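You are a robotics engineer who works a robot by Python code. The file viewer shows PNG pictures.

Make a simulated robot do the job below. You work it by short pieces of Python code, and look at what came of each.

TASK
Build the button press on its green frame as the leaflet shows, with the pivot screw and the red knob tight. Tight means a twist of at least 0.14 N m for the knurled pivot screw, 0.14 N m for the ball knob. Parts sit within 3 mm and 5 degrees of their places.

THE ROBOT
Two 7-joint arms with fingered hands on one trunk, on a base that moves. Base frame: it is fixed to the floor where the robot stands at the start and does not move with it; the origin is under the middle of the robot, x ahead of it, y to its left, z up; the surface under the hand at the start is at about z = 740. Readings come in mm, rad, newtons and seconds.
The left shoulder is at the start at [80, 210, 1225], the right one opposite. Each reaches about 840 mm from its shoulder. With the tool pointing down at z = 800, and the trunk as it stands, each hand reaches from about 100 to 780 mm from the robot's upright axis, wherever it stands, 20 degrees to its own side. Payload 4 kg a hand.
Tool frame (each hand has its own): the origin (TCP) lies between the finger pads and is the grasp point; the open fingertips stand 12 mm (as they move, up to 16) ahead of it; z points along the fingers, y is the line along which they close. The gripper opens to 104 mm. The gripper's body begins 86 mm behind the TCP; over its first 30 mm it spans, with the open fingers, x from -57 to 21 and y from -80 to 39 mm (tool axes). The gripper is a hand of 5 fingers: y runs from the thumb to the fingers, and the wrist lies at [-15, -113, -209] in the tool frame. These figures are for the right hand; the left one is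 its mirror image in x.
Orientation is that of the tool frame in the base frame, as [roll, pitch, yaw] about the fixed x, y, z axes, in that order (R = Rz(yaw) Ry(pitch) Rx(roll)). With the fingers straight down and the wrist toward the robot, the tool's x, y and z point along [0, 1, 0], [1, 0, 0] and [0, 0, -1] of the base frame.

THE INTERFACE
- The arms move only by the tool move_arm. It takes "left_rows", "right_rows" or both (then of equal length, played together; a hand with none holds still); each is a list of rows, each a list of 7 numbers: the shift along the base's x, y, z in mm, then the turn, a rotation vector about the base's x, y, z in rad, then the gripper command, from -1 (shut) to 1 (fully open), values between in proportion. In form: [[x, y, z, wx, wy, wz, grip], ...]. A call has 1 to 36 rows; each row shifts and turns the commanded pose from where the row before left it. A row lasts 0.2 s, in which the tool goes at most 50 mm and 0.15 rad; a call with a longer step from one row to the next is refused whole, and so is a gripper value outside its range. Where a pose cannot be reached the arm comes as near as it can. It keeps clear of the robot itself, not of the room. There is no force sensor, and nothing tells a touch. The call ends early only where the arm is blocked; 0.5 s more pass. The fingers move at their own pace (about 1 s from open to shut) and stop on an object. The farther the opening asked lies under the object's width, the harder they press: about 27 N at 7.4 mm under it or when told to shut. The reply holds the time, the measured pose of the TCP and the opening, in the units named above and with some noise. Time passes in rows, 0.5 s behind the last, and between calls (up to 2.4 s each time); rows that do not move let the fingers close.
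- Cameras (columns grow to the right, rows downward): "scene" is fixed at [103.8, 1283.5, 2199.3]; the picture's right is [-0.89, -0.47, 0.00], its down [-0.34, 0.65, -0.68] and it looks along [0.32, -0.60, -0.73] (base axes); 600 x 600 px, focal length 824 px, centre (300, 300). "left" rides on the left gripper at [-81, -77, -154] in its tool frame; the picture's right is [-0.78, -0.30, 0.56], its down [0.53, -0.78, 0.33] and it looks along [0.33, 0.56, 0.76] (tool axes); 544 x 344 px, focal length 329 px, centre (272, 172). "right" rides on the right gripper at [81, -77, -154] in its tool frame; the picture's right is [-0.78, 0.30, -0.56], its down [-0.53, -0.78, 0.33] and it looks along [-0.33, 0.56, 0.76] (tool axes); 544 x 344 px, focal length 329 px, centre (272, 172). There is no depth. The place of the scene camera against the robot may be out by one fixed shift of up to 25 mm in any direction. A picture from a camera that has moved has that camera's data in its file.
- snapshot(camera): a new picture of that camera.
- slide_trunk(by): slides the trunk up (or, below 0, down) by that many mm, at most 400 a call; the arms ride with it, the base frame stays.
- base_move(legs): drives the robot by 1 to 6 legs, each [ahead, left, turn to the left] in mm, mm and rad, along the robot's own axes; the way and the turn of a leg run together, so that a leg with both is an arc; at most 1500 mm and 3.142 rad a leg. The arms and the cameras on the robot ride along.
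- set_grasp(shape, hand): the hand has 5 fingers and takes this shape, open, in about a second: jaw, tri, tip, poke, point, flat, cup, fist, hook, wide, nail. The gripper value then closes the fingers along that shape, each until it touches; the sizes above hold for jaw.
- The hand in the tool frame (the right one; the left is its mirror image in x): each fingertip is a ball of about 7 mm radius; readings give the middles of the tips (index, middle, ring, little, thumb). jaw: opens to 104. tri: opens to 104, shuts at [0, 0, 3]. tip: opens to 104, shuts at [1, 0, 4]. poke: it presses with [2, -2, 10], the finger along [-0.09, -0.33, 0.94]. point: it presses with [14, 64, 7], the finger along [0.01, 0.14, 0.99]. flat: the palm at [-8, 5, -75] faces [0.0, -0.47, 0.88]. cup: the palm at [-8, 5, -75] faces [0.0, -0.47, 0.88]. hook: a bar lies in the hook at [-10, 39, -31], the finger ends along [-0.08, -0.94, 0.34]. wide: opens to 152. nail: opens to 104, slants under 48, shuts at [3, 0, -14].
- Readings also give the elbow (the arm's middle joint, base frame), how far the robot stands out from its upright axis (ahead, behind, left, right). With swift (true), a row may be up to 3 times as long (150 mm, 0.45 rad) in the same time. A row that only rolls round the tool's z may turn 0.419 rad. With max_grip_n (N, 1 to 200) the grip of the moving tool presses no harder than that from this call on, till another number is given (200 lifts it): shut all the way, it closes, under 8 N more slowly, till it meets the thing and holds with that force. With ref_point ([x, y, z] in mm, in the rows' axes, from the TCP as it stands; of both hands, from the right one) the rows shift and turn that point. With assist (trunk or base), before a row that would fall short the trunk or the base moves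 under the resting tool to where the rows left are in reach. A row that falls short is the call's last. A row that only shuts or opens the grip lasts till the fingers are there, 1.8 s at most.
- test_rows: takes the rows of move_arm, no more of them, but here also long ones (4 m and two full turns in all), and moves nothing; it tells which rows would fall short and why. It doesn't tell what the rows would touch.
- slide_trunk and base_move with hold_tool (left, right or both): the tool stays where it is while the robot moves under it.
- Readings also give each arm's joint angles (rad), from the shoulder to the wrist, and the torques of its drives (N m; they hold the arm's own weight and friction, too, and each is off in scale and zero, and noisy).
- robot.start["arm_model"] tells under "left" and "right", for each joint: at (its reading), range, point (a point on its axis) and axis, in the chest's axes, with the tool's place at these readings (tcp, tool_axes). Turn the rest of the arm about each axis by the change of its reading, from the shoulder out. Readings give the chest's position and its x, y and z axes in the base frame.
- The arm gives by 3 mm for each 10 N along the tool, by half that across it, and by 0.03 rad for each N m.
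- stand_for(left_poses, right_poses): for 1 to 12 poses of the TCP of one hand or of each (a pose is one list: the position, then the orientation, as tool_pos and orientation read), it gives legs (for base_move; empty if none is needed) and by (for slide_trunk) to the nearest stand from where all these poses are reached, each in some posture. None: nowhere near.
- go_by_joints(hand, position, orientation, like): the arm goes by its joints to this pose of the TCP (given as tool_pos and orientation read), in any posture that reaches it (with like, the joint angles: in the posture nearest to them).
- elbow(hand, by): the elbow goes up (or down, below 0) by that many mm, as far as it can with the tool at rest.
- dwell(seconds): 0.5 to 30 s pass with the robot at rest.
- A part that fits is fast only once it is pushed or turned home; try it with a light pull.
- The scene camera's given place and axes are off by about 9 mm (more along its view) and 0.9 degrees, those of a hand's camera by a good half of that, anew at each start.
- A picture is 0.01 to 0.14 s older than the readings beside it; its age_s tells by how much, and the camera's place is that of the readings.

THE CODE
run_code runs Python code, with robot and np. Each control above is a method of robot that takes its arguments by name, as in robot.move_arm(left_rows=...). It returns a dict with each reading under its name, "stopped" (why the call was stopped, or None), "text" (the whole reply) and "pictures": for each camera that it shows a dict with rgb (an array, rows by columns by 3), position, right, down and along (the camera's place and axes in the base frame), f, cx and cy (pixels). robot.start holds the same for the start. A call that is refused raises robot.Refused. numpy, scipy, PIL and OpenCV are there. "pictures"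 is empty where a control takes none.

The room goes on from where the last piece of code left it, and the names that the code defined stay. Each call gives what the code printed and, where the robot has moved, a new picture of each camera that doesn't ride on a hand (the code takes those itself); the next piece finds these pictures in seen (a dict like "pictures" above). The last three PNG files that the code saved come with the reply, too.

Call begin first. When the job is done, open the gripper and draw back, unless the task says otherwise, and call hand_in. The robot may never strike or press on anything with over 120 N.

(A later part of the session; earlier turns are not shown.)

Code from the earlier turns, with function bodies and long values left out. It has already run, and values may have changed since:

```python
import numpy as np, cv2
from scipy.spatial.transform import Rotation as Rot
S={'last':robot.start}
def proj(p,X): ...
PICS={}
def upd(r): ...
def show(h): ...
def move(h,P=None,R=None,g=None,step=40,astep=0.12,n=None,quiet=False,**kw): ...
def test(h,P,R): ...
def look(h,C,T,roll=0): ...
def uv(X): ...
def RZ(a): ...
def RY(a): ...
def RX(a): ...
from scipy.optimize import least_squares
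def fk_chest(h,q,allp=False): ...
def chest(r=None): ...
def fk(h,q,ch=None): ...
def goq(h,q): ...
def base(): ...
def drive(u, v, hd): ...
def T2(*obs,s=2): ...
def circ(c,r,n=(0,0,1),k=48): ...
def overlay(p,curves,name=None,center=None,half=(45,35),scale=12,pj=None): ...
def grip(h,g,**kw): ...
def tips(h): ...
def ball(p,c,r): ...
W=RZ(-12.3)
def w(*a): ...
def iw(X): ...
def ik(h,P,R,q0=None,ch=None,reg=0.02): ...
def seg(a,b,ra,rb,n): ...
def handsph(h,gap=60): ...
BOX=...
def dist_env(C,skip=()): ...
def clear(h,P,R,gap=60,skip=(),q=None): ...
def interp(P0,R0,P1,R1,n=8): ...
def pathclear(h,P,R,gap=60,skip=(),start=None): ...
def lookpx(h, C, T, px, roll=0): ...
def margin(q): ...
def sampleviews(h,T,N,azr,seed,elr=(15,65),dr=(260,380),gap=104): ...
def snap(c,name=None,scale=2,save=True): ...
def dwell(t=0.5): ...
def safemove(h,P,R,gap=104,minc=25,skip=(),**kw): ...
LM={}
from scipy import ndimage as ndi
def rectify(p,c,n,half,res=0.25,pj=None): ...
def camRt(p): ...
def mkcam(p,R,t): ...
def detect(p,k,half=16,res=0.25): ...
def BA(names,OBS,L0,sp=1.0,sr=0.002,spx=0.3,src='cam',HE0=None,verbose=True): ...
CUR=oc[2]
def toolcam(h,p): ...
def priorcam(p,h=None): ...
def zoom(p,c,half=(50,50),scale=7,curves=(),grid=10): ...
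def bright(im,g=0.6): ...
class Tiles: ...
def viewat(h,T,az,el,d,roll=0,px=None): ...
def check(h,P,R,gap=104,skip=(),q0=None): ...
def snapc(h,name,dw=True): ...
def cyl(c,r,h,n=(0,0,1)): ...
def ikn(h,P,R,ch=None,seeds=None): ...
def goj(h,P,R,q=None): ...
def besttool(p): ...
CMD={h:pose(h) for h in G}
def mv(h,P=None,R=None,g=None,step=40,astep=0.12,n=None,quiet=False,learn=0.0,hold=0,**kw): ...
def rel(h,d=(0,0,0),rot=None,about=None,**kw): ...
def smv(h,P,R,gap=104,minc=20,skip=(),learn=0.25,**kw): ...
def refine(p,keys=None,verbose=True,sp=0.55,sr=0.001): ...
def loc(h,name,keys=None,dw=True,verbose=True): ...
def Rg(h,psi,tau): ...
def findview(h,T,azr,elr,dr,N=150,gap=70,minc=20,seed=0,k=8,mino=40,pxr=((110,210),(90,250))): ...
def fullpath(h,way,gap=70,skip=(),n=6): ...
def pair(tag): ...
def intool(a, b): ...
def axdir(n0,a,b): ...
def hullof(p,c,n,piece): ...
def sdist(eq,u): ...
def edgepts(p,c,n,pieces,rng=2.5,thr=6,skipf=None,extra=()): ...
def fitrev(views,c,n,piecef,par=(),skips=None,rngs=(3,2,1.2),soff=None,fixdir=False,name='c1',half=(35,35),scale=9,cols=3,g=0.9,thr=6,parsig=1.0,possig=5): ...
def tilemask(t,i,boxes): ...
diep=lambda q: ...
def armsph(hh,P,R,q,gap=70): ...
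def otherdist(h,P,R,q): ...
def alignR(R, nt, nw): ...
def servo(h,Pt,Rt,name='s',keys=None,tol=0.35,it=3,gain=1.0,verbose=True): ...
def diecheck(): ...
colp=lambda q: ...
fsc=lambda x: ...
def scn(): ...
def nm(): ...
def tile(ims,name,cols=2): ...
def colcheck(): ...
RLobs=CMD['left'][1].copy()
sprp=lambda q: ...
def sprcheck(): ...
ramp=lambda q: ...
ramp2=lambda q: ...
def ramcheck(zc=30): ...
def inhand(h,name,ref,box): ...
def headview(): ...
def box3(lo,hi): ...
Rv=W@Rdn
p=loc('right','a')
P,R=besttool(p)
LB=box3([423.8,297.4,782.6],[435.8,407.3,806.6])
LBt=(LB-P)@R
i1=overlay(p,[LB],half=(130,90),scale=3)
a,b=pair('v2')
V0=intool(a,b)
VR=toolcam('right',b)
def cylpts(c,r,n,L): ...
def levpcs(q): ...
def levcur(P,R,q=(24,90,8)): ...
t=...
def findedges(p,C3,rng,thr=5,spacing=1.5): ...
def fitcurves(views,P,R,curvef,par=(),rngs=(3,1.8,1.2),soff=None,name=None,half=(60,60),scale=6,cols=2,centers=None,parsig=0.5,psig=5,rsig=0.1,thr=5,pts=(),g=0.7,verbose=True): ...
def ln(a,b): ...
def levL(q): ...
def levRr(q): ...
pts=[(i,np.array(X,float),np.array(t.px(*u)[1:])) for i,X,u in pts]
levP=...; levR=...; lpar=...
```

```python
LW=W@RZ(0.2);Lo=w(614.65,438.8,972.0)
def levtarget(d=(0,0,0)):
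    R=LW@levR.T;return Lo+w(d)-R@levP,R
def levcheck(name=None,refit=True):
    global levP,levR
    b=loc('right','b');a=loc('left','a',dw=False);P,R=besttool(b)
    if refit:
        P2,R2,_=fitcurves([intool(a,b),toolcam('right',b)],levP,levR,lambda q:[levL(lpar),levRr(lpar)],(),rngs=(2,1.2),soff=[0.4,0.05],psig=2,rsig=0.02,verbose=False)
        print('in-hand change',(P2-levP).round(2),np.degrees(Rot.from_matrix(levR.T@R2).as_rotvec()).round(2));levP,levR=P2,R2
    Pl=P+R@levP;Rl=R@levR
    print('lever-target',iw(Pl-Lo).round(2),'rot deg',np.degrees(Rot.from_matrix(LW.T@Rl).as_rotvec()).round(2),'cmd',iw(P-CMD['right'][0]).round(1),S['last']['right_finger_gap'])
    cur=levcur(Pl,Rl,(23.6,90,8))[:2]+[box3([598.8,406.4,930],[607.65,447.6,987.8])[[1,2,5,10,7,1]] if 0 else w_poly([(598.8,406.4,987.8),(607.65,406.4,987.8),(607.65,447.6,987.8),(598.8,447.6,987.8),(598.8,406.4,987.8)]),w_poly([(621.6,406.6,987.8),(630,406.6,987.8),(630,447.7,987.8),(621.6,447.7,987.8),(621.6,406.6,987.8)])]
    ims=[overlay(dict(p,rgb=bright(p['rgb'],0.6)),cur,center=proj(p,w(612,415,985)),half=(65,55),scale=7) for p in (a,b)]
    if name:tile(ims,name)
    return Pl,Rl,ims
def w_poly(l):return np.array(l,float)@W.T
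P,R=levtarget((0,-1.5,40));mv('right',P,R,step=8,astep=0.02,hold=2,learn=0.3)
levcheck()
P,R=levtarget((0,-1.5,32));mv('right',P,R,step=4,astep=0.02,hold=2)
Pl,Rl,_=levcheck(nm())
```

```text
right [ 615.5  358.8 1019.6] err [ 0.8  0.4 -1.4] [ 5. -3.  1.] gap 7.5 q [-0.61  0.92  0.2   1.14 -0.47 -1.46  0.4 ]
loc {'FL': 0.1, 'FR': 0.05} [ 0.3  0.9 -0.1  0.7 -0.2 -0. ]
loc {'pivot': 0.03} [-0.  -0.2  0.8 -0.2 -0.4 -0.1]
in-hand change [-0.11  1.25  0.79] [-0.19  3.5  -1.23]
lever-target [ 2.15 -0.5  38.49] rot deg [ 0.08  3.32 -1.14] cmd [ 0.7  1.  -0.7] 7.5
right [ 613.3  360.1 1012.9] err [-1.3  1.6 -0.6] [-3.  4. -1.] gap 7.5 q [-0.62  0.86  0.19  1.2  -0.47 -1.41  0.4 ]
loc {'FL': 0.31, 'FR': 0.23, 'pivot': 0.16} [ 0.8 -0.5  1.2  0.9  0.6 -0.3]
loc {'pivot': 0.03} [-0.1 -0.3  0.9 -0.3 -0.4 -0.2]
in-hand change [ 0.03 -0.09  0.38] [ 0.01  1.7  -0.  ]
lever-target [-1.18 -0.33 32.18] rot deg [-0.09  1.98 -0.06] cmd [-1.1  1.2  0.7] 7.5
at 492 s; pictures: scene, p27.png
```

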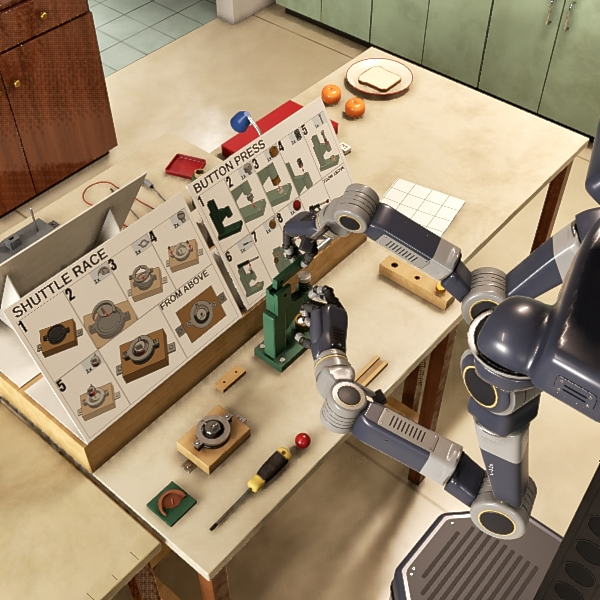

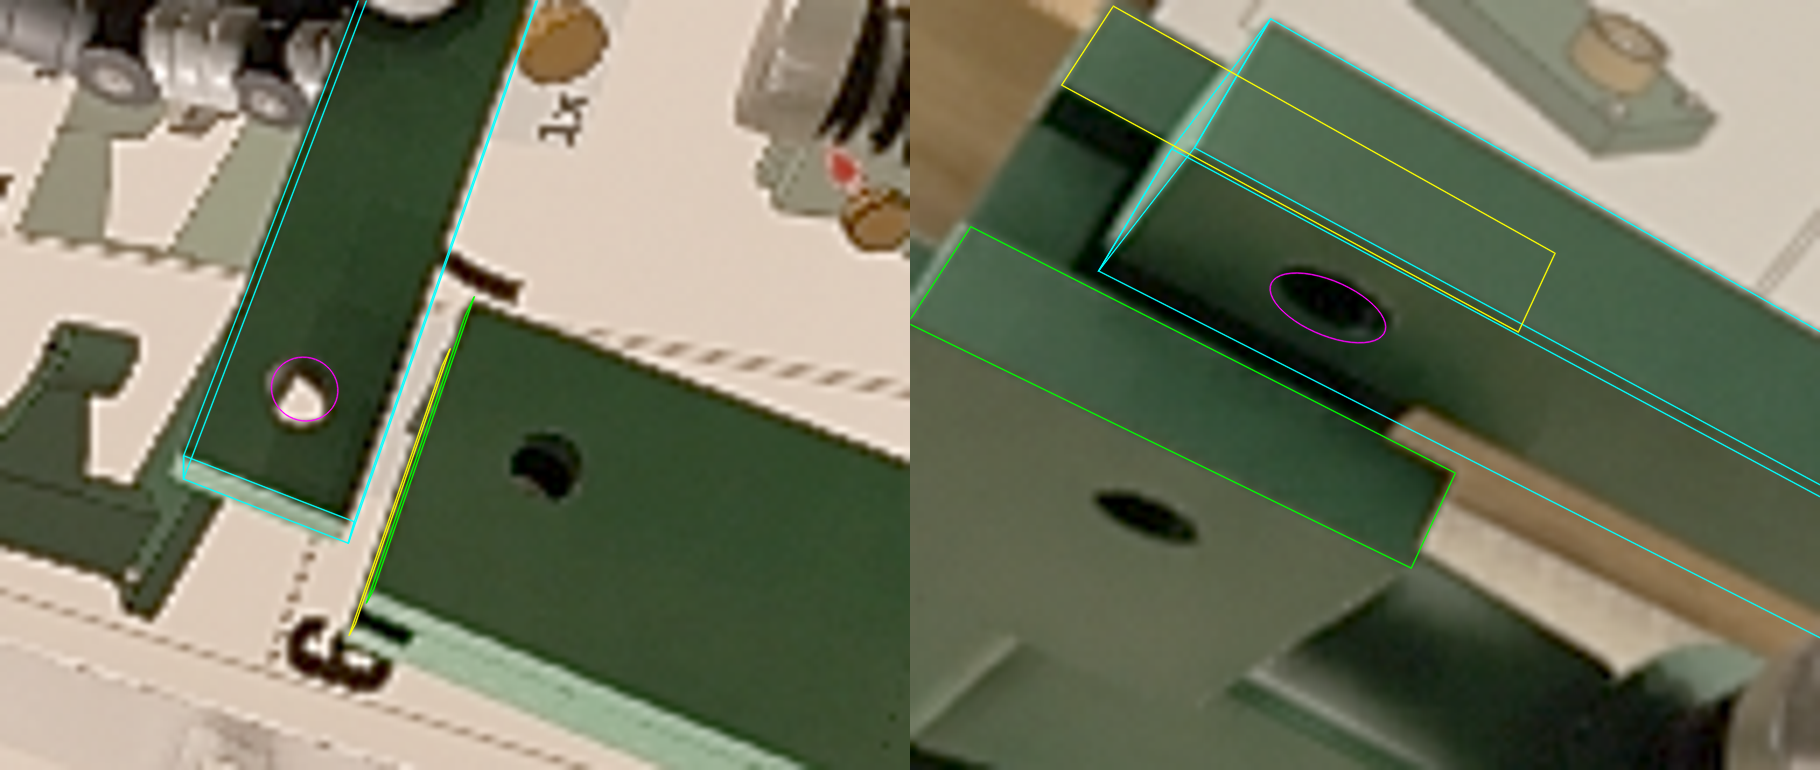

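```python
levP0=np.array([78.999,-4.174,6.959]);levR0=Rv.T@W@Rot.from_rotvec(np.radians([1.473,-0.009,3.208])).as_matrix()
ims=[]
for n in ['v2R','b']:
    q=toolcam('right',PICS[n]);q['rgb']=bright(q['rgb'],0.5)
    ims.append(overlay(q,levcur(levP0,levR0,(23.6,90,8))[:2],center=proj(q,levP0+levR0@[0,-25,0]),half=(60,50),scale=8))
tile(ims,nm())
```

```text
at 492 s; pictures: p28.png
```

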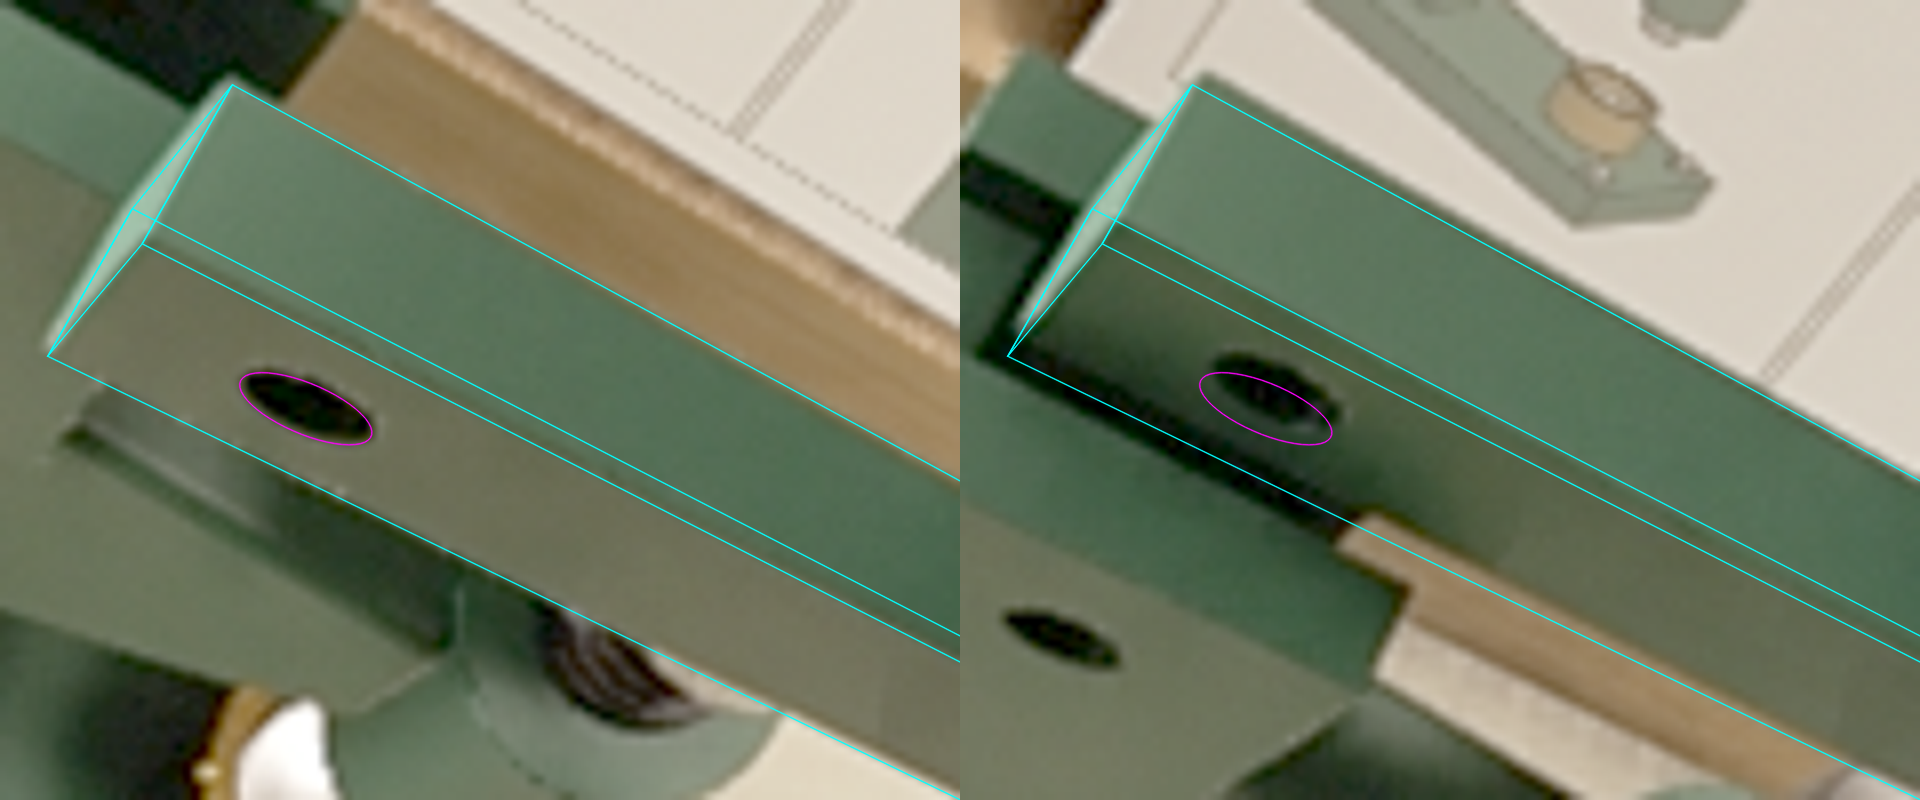

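```python
def levRr2(q):
    h=q[0]/2
    return [ln([6,-1,h],[6,-65,h]),ln([-6,-1,h],[-6,-60,h]),ln([-6,-40,-h],[-6,-65,-h]),ln([-6,0,h],[6,0,h]),ln([-6,0,-h+6],[-6,0,h]),circ([-6,-q[1],q[2]],q[3],[1,0,0],24)]
levP,levR=levP0+[0,1.2,0],levR0@RZ(-1)
levP,levR,_=fitcurves([intool(CUR['a'],CUR['b']),toolcam('right',PICS['b'])],levP,levR,lambda q:[levL(lpar),levRr2(lpar)],(),rngs=(2,1.2,1.0),soff=[0.4,0.05],psig=2,rsig=0.02,name=nm(),half=(80,70),scale=6,centers=[(0,-55,0),(0,-35,0)])
print(levP,np.degrees(Rot.from_matrix(W.T@Rv@levR).as_rotvec()))
levRr=levRr2
P,R=levtarget((0,-2,33));mv('right',P,R,step=4,astep=0.015,hold=2)
Pl,Rl,_=levcheck(nm())
```

```text
par [] off [-0.5  0.3 -0.   0. ]
[78.927 -2.528  7.385] [ 1.276 -0.87   1.957]
right [ 614.6  359.2 1013.6] err [-0.3  1.2 -0.5] [-7. -2.  1.] gap 7.7 q [-0.61  0.92  0.2   1.13 -0.45 -1.46  0.38]
loc {'FL': 0.09, 'FR': 0.09} [-0.9  0.7  0.1  0.4  0.6 -0.1]
loc {'pivot': 0.04} [-0.1 -0.4  1.2 -0.3 -0.6 -0.2]
in-hand change [-0.33  0.14 -1.05] [ 0.42  0.08 -0.09]
lever-target [-0.03 -1.13 33.75] rot deg [ 0.21 -0.06 -0.05] cmd [-0.1  1.2 -0. ] 8.2
at 495 s; pictures: scene, p29.png, p30.png
```

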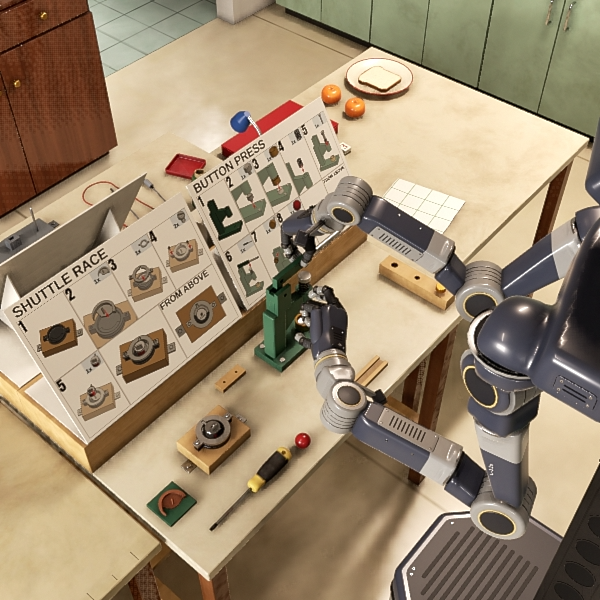

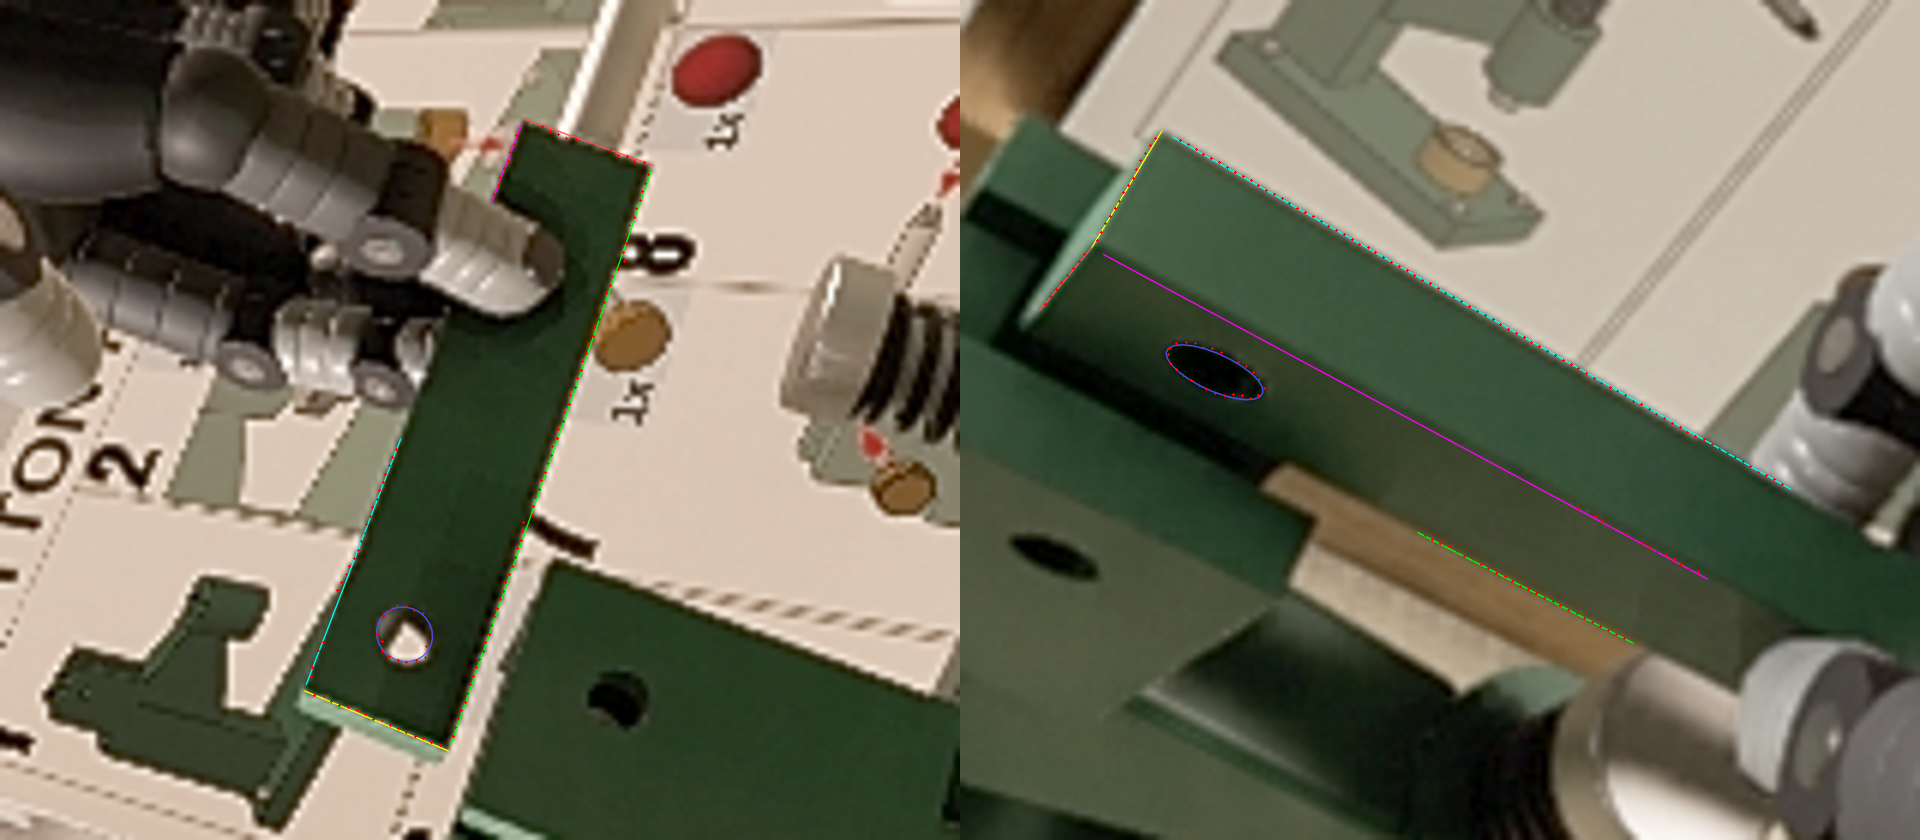

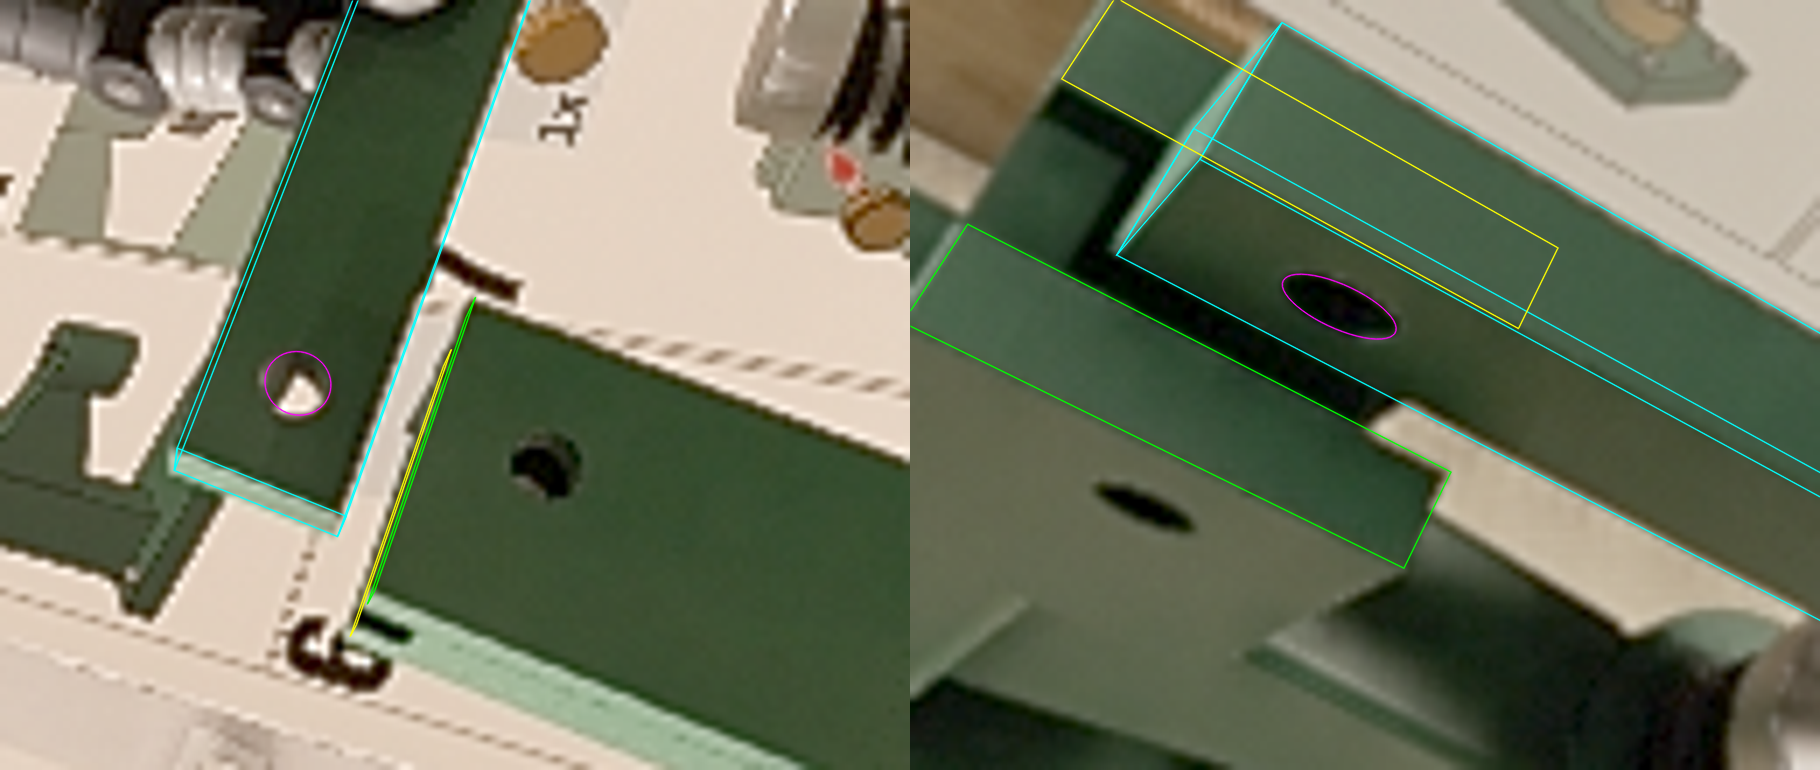

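```python
rel('right',(0,-0.6,-10),step=1.5,hold=1,quiet=True);_,_,i1=levcheck(refit=False)
rel('right',(0,0,-10),step=2,hold=1,quiet=True);_,_,i2=levcheck(refit=False)
tile(i1+i2,nm())
```

```text
loc {'FL': 0.19, 'FR': 0.16} [ 0.   0.8  0.4  0.4 -0.   0.1]
loc {'pivot': 0.04} [-0.1 -0.4  1.  -0.3 -0.5 -0.2]
lever-target [-0.49 -2.38 23.36] rot deg [ 0.18 -0.1  -0.12] cmd [-0.7  0.6 -0.4] 8.7
loc {'FL': 0.14, 'FR': 0.06} [-0.4  1.1  0.1  0.7  0.3  0.1]
loc {'pivot': 0.04} [-0.2 -0.6  1.1 -0.3 -0.5 -0.3]
lever-target [-0.32 -1.91 13.22] rot deg [ 0.21 -0.09 -0.11] cmd [-0.5  1.  -0.6] 8.8
at 499 s; pictures: scene, p31.png
```

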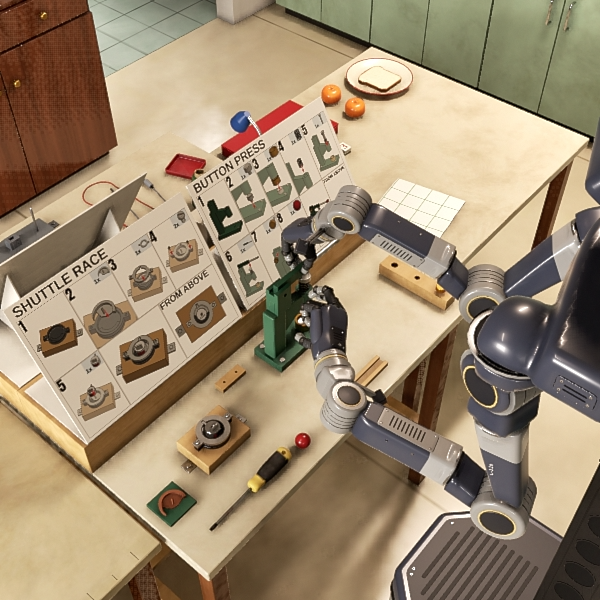

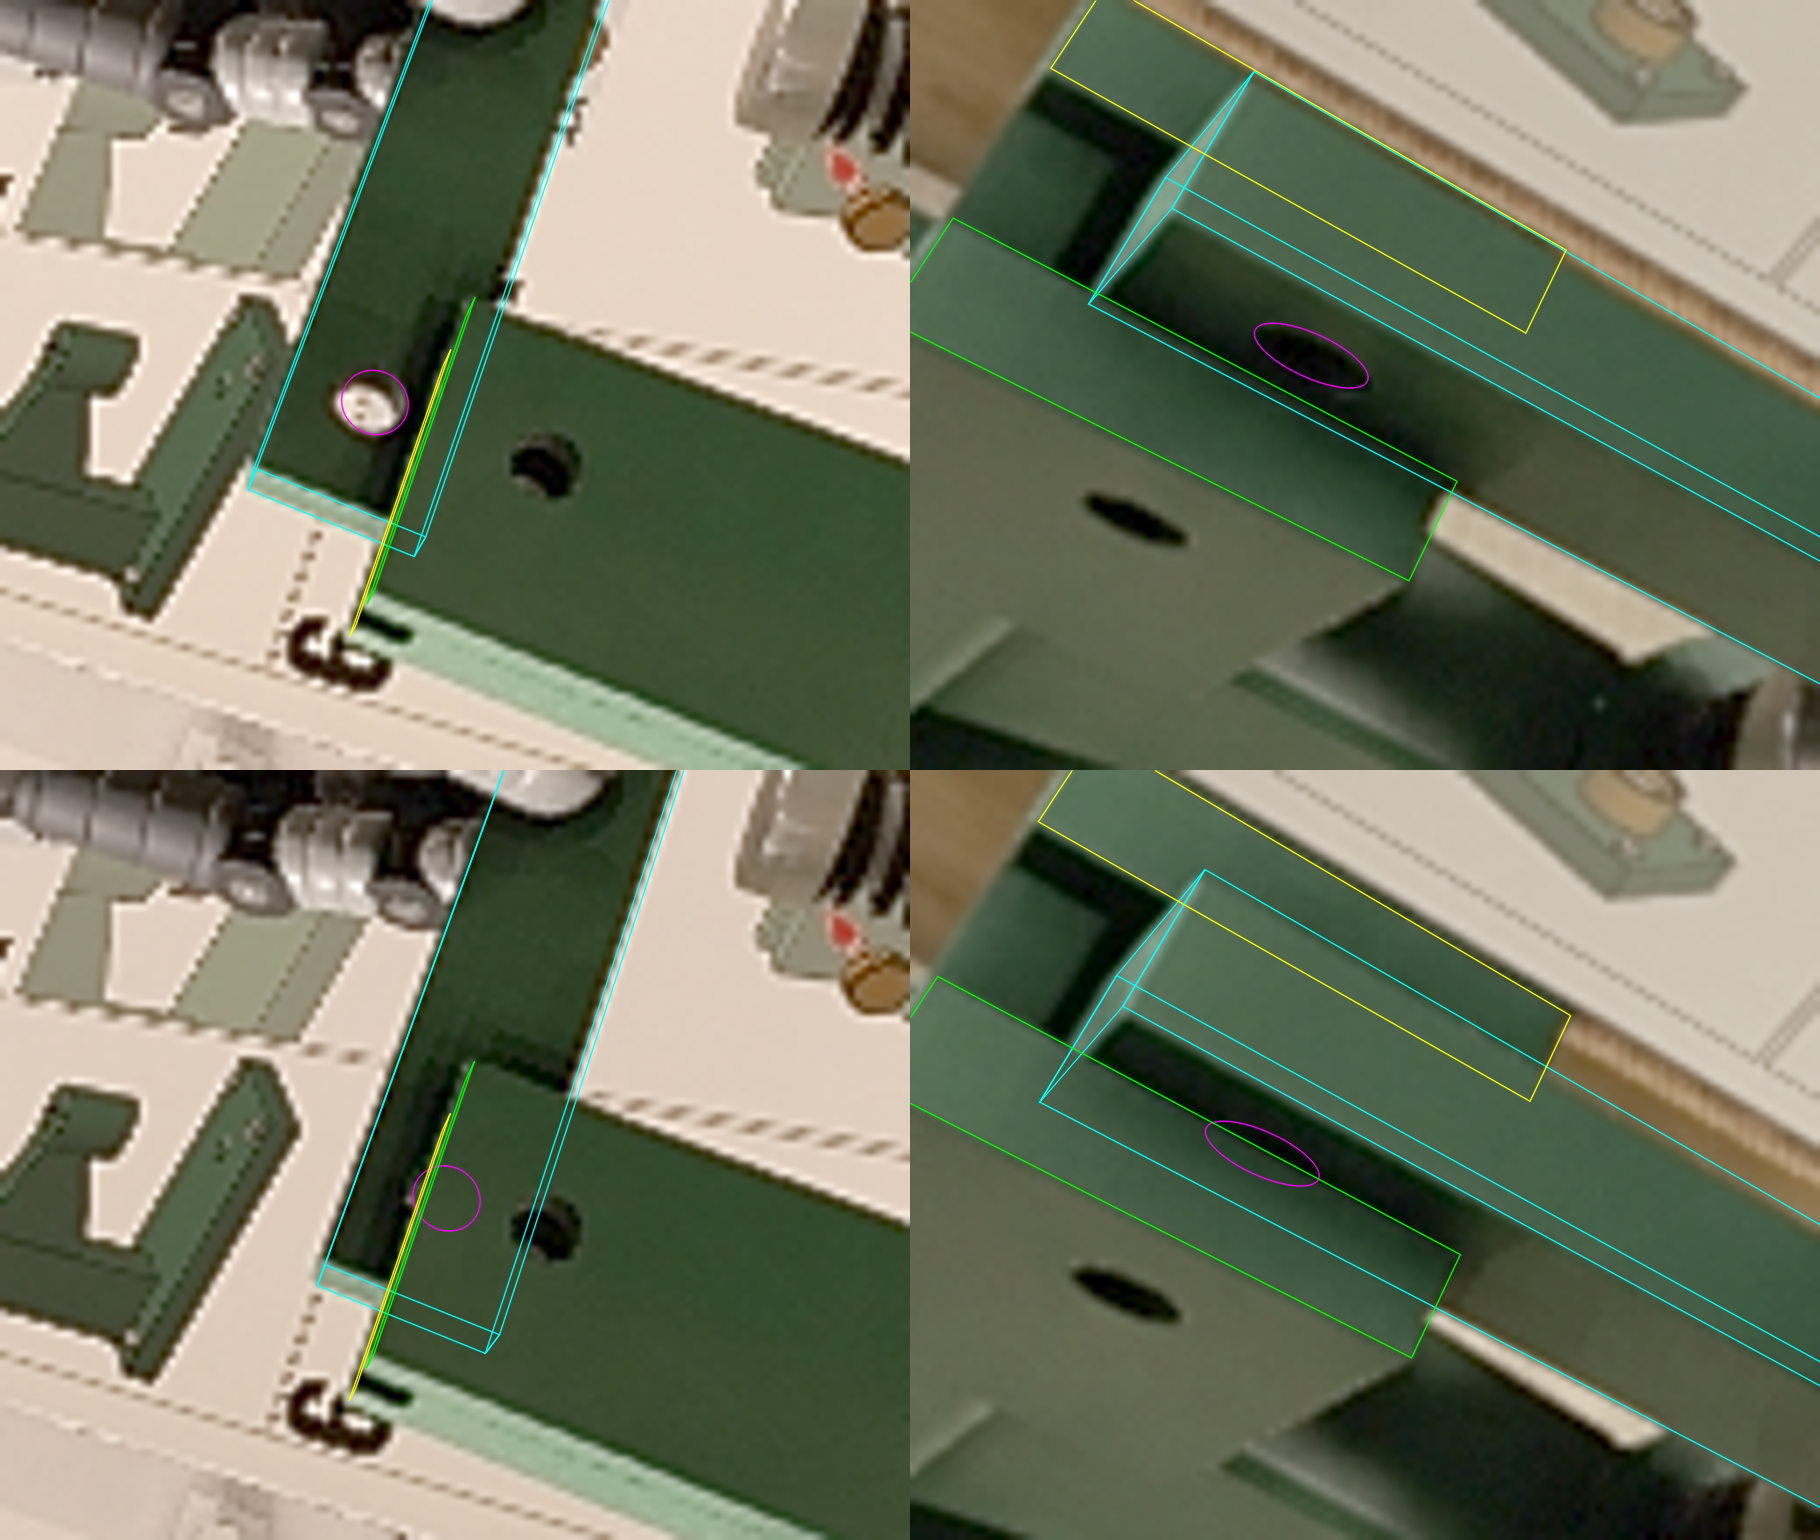

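```python
rel('right',(0.3,0.5,-8),step=2,hold=1,quiet=True)
rel('right',(0,1.1,-3.5),step=1.2,hold=1,quiet=True);_,_,i2=levcheck(nm(),refit=False)
BOX['lever']=([607,230,959],[622,440,985])
vv=findview('left',LM['pivot'],(-0.01,0.01),(-0.01,0.01),(200,300),N=500,mino=25)
```

```text
loc {'FL': 0.2, 'FR': 0.16, 'pivot': 0.08} [ 0.6  1.2  0.7  1.1  0.6 -0.1]
loc {'pivot': 0.03} [-0.2 -0.4  0.9 -0.3 -0.4 -0.3]
lever-target [ 0.99 -0.08  2.41] rot deg [ 0.2  -0.01 -0.09] cmd [0.5 1.3 0.2] 8.8
0 [ -0.    0.  200.4   0.6] [570. 515. 960.] [ 0.07 -0.08 -0.11  1.57  0.34  0.21 -0.36] (49.8, 'cheek') 84 [397. 132.]
1 [  0.   -0.  200.9  -0.1] [578. 498. 963.] [-0.01  0.03 -0.15  1.2   0.41  0.8   0.29] (22.0, 'column') 109 [407. 249.]
2 [  0.    0.  201.    0.7] [566. 523. 962.] [ 0.09 -0.1  -0.14  1.63  0.85  0.14 -1.  ] (54.7, 'cheek') 82 [396. 107.]
3 [ -0.    0.  201.3   0.1] [571. 494. 915.] [ 0.03 -0.06 -0.14  1.38  0.46  0.37  0.07] (40.9, 'column') 132 [391. 132.]
4 [ -0.   -0.  201.5   0.5] [573. 493. 921.] [ 0.03 -0.05 -0.06  1.53 -0.75  0.07  0.87] (28.4, 'cheek') 110 [335. 105.]
5 [ -0.    0.  201.5   0.2] [575. 504. 967.] [ 0.04 -0.03 -0.12  1.35  0.26  0.6   0.12] (36.1, 'column') 93 [415. 213.]
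6 [ -0.    0.  201.8  -1. ] [577. 459. 905.] [-0.22  0.13 -0.26  1.01  1.11  0.97  0.6 ] (21.5, 'left') 83 [408. 229.]
7 [ -0.    0.  201.8  -0.2] [564. 474. 885.] [ 0.01 -0.06 -0.17  1.32  0.69  0.37  0.12] (23.3, 'column') 131 [392. 104.]
at 502 s; pictures: scene, p32.png
```

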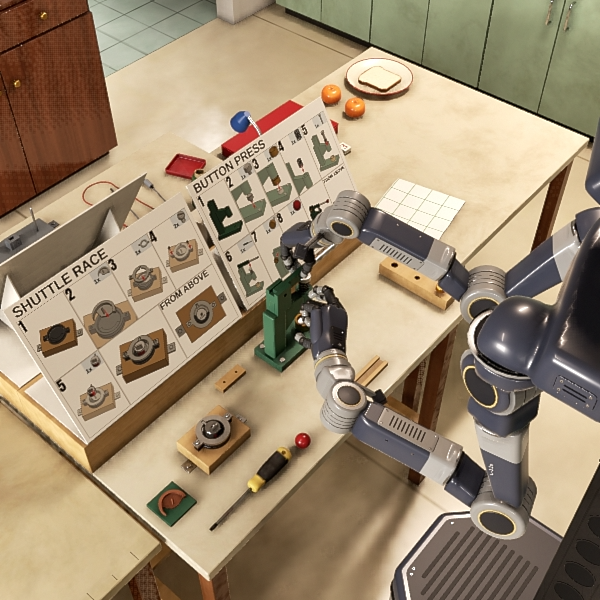

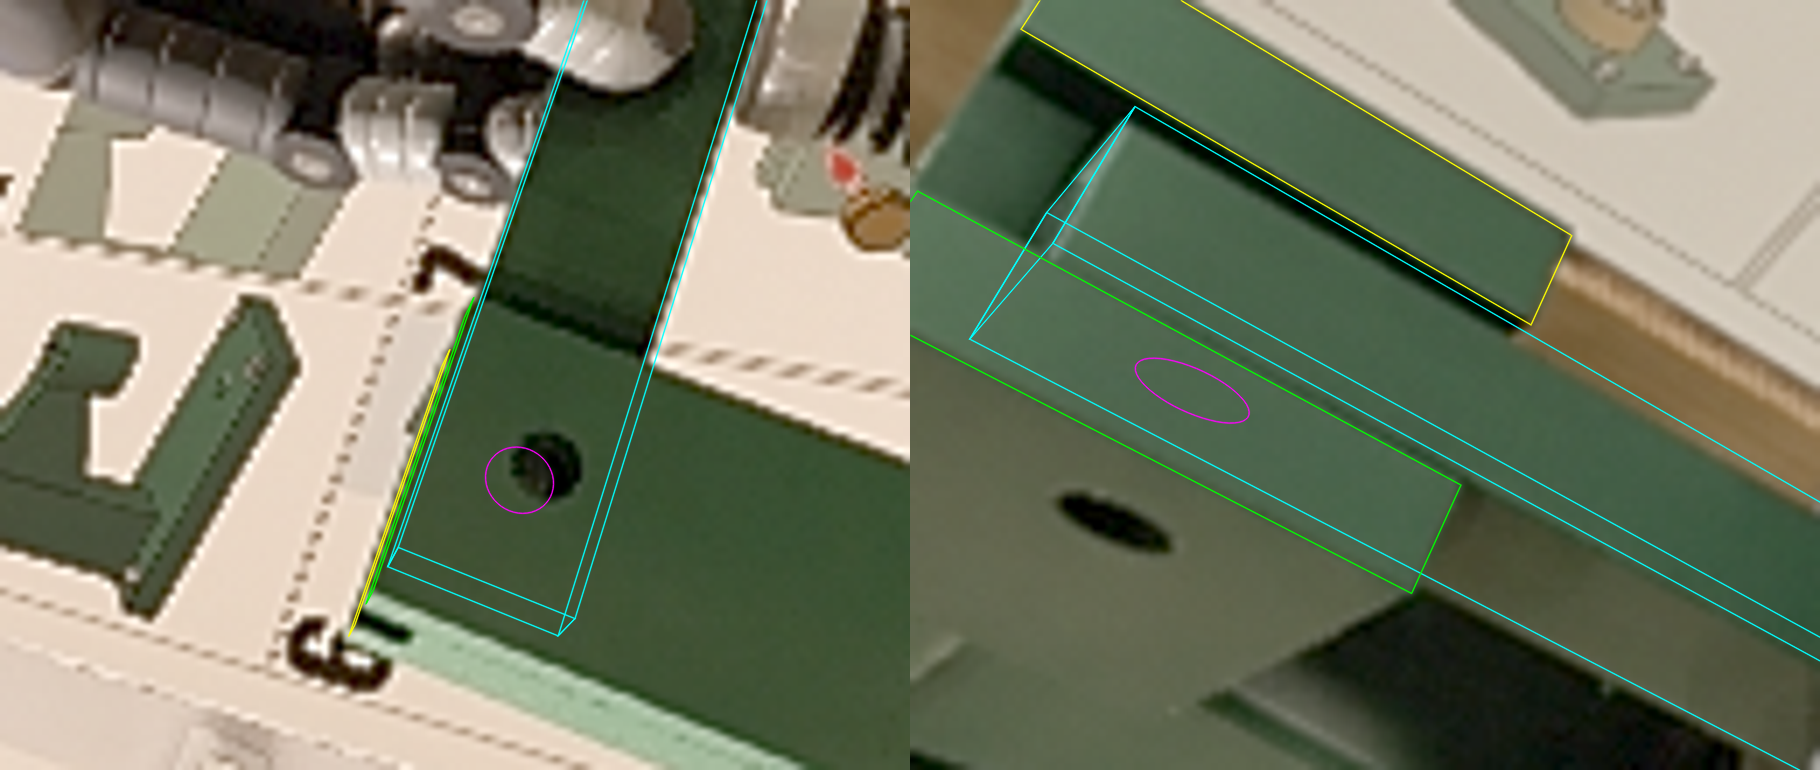

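```python
for d,roll,px in [(215,1.3,(420,130)),(230,1.3,(440,200)),(230,1.5,(420,170)),(250,1.3,(420,200)),(230,1.1,(440,220))]:
    P,R=viewat('left',LM['pivot'],0,0,d,roll,px);check('left',P,R,gap=70)
```

```text
[ 551.  505. 1031.] ik 0.0 0.0 [-0.41 -0.13  0.22  1.81  1.31  0.16 -2.03] mg 0.76 (65.0, 'cheek') path (65.0, 'cheek') other 14
[ 541.  473. 1051.] ik 0.0 0.0 [ 0.57 -0.19 -0.59  1.82  2.12 -0.27 -2.97] mg 0.03 (81.9, 'cheek') path (81.9, 'cheek') other 6
[ 542.  472. 1049.] ik 0.0 0.0 [ 0.05 -0.14 -0.22  1.87  1.12 -0.02 -2.09] mg 0.70 (75.2, 'cheek') path (75.2, 'cheek') other 15
[ 525.  471. 1043.] ik 0.0 0.0 [ 0.21 -0.22 -0.28  1.87  2.1  -0.2  -2.91] mg 0.09 (85.9, 'cheek') path (85.9, 'cheek') other 18
[ 542.  479. 1044.] ik 0.0 0.0 [ 0.58 -0.18 -0.55  1.76  2.33 -0.37 -2.97] mg 0.03 (76.2, 'cheek') path (76.2, 'cheek') other 7
at 502 s; pictures: none, as the robot has not moved
```

```python
rel('right',(-0.4,0.1,-3.0),step=1,hold=1,quiet=True);_,_,i1=levcheck(refit=False)
for g in [-0.8,-0.65,-0.35]:grip('right',g)
rel('right',(0,0,30),step=7,hold=1)
b=loc('right','b');a=loc('left','a',dw=False)
cur=levcur(Lo,LW,(23.6,90,8))
i2=[overlay(dict(p,rgb=bright(p['rgb'],0.6)),cur,center=proj(p,w(612,400,975)),half=(65,55),scale=7) for p in (a,b)]
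tile(i1+i2,nm())
```

```text
loc {'FL': 0.14, 'FR': 0.13, 'pivot': 0.07} [1.2 1.5 0.8 0.7 0.1 0.1]
loc {'pivot': 0.03} [-0.  -0.2  1.  -0.3 -0.5 -0.1]
lever-target [ 0.19  0.39 -0.05] rot deg [ 0.24 -0.05 -0.12] cmd [0.1 1.6 0.6] 8.9
right [ 613.1  360.8 1008.6] err [-1.7  1.7 -1. ] [-6. -4. -2.] gap 33.9 q [-0.62  0.92  0.22  1.12 -0.47 -1.44  0.38]
loc {'FL': 0.12, 'FR': 0.06} [ 0.7  0.5  0.3  0.2 -0.5  0.1]
loc {'pivot': 0.03} [-0.1 -0.3  0.9 -0.3 -0.4 -0.2]
at 508 s; pictures: scene, p33.png
```

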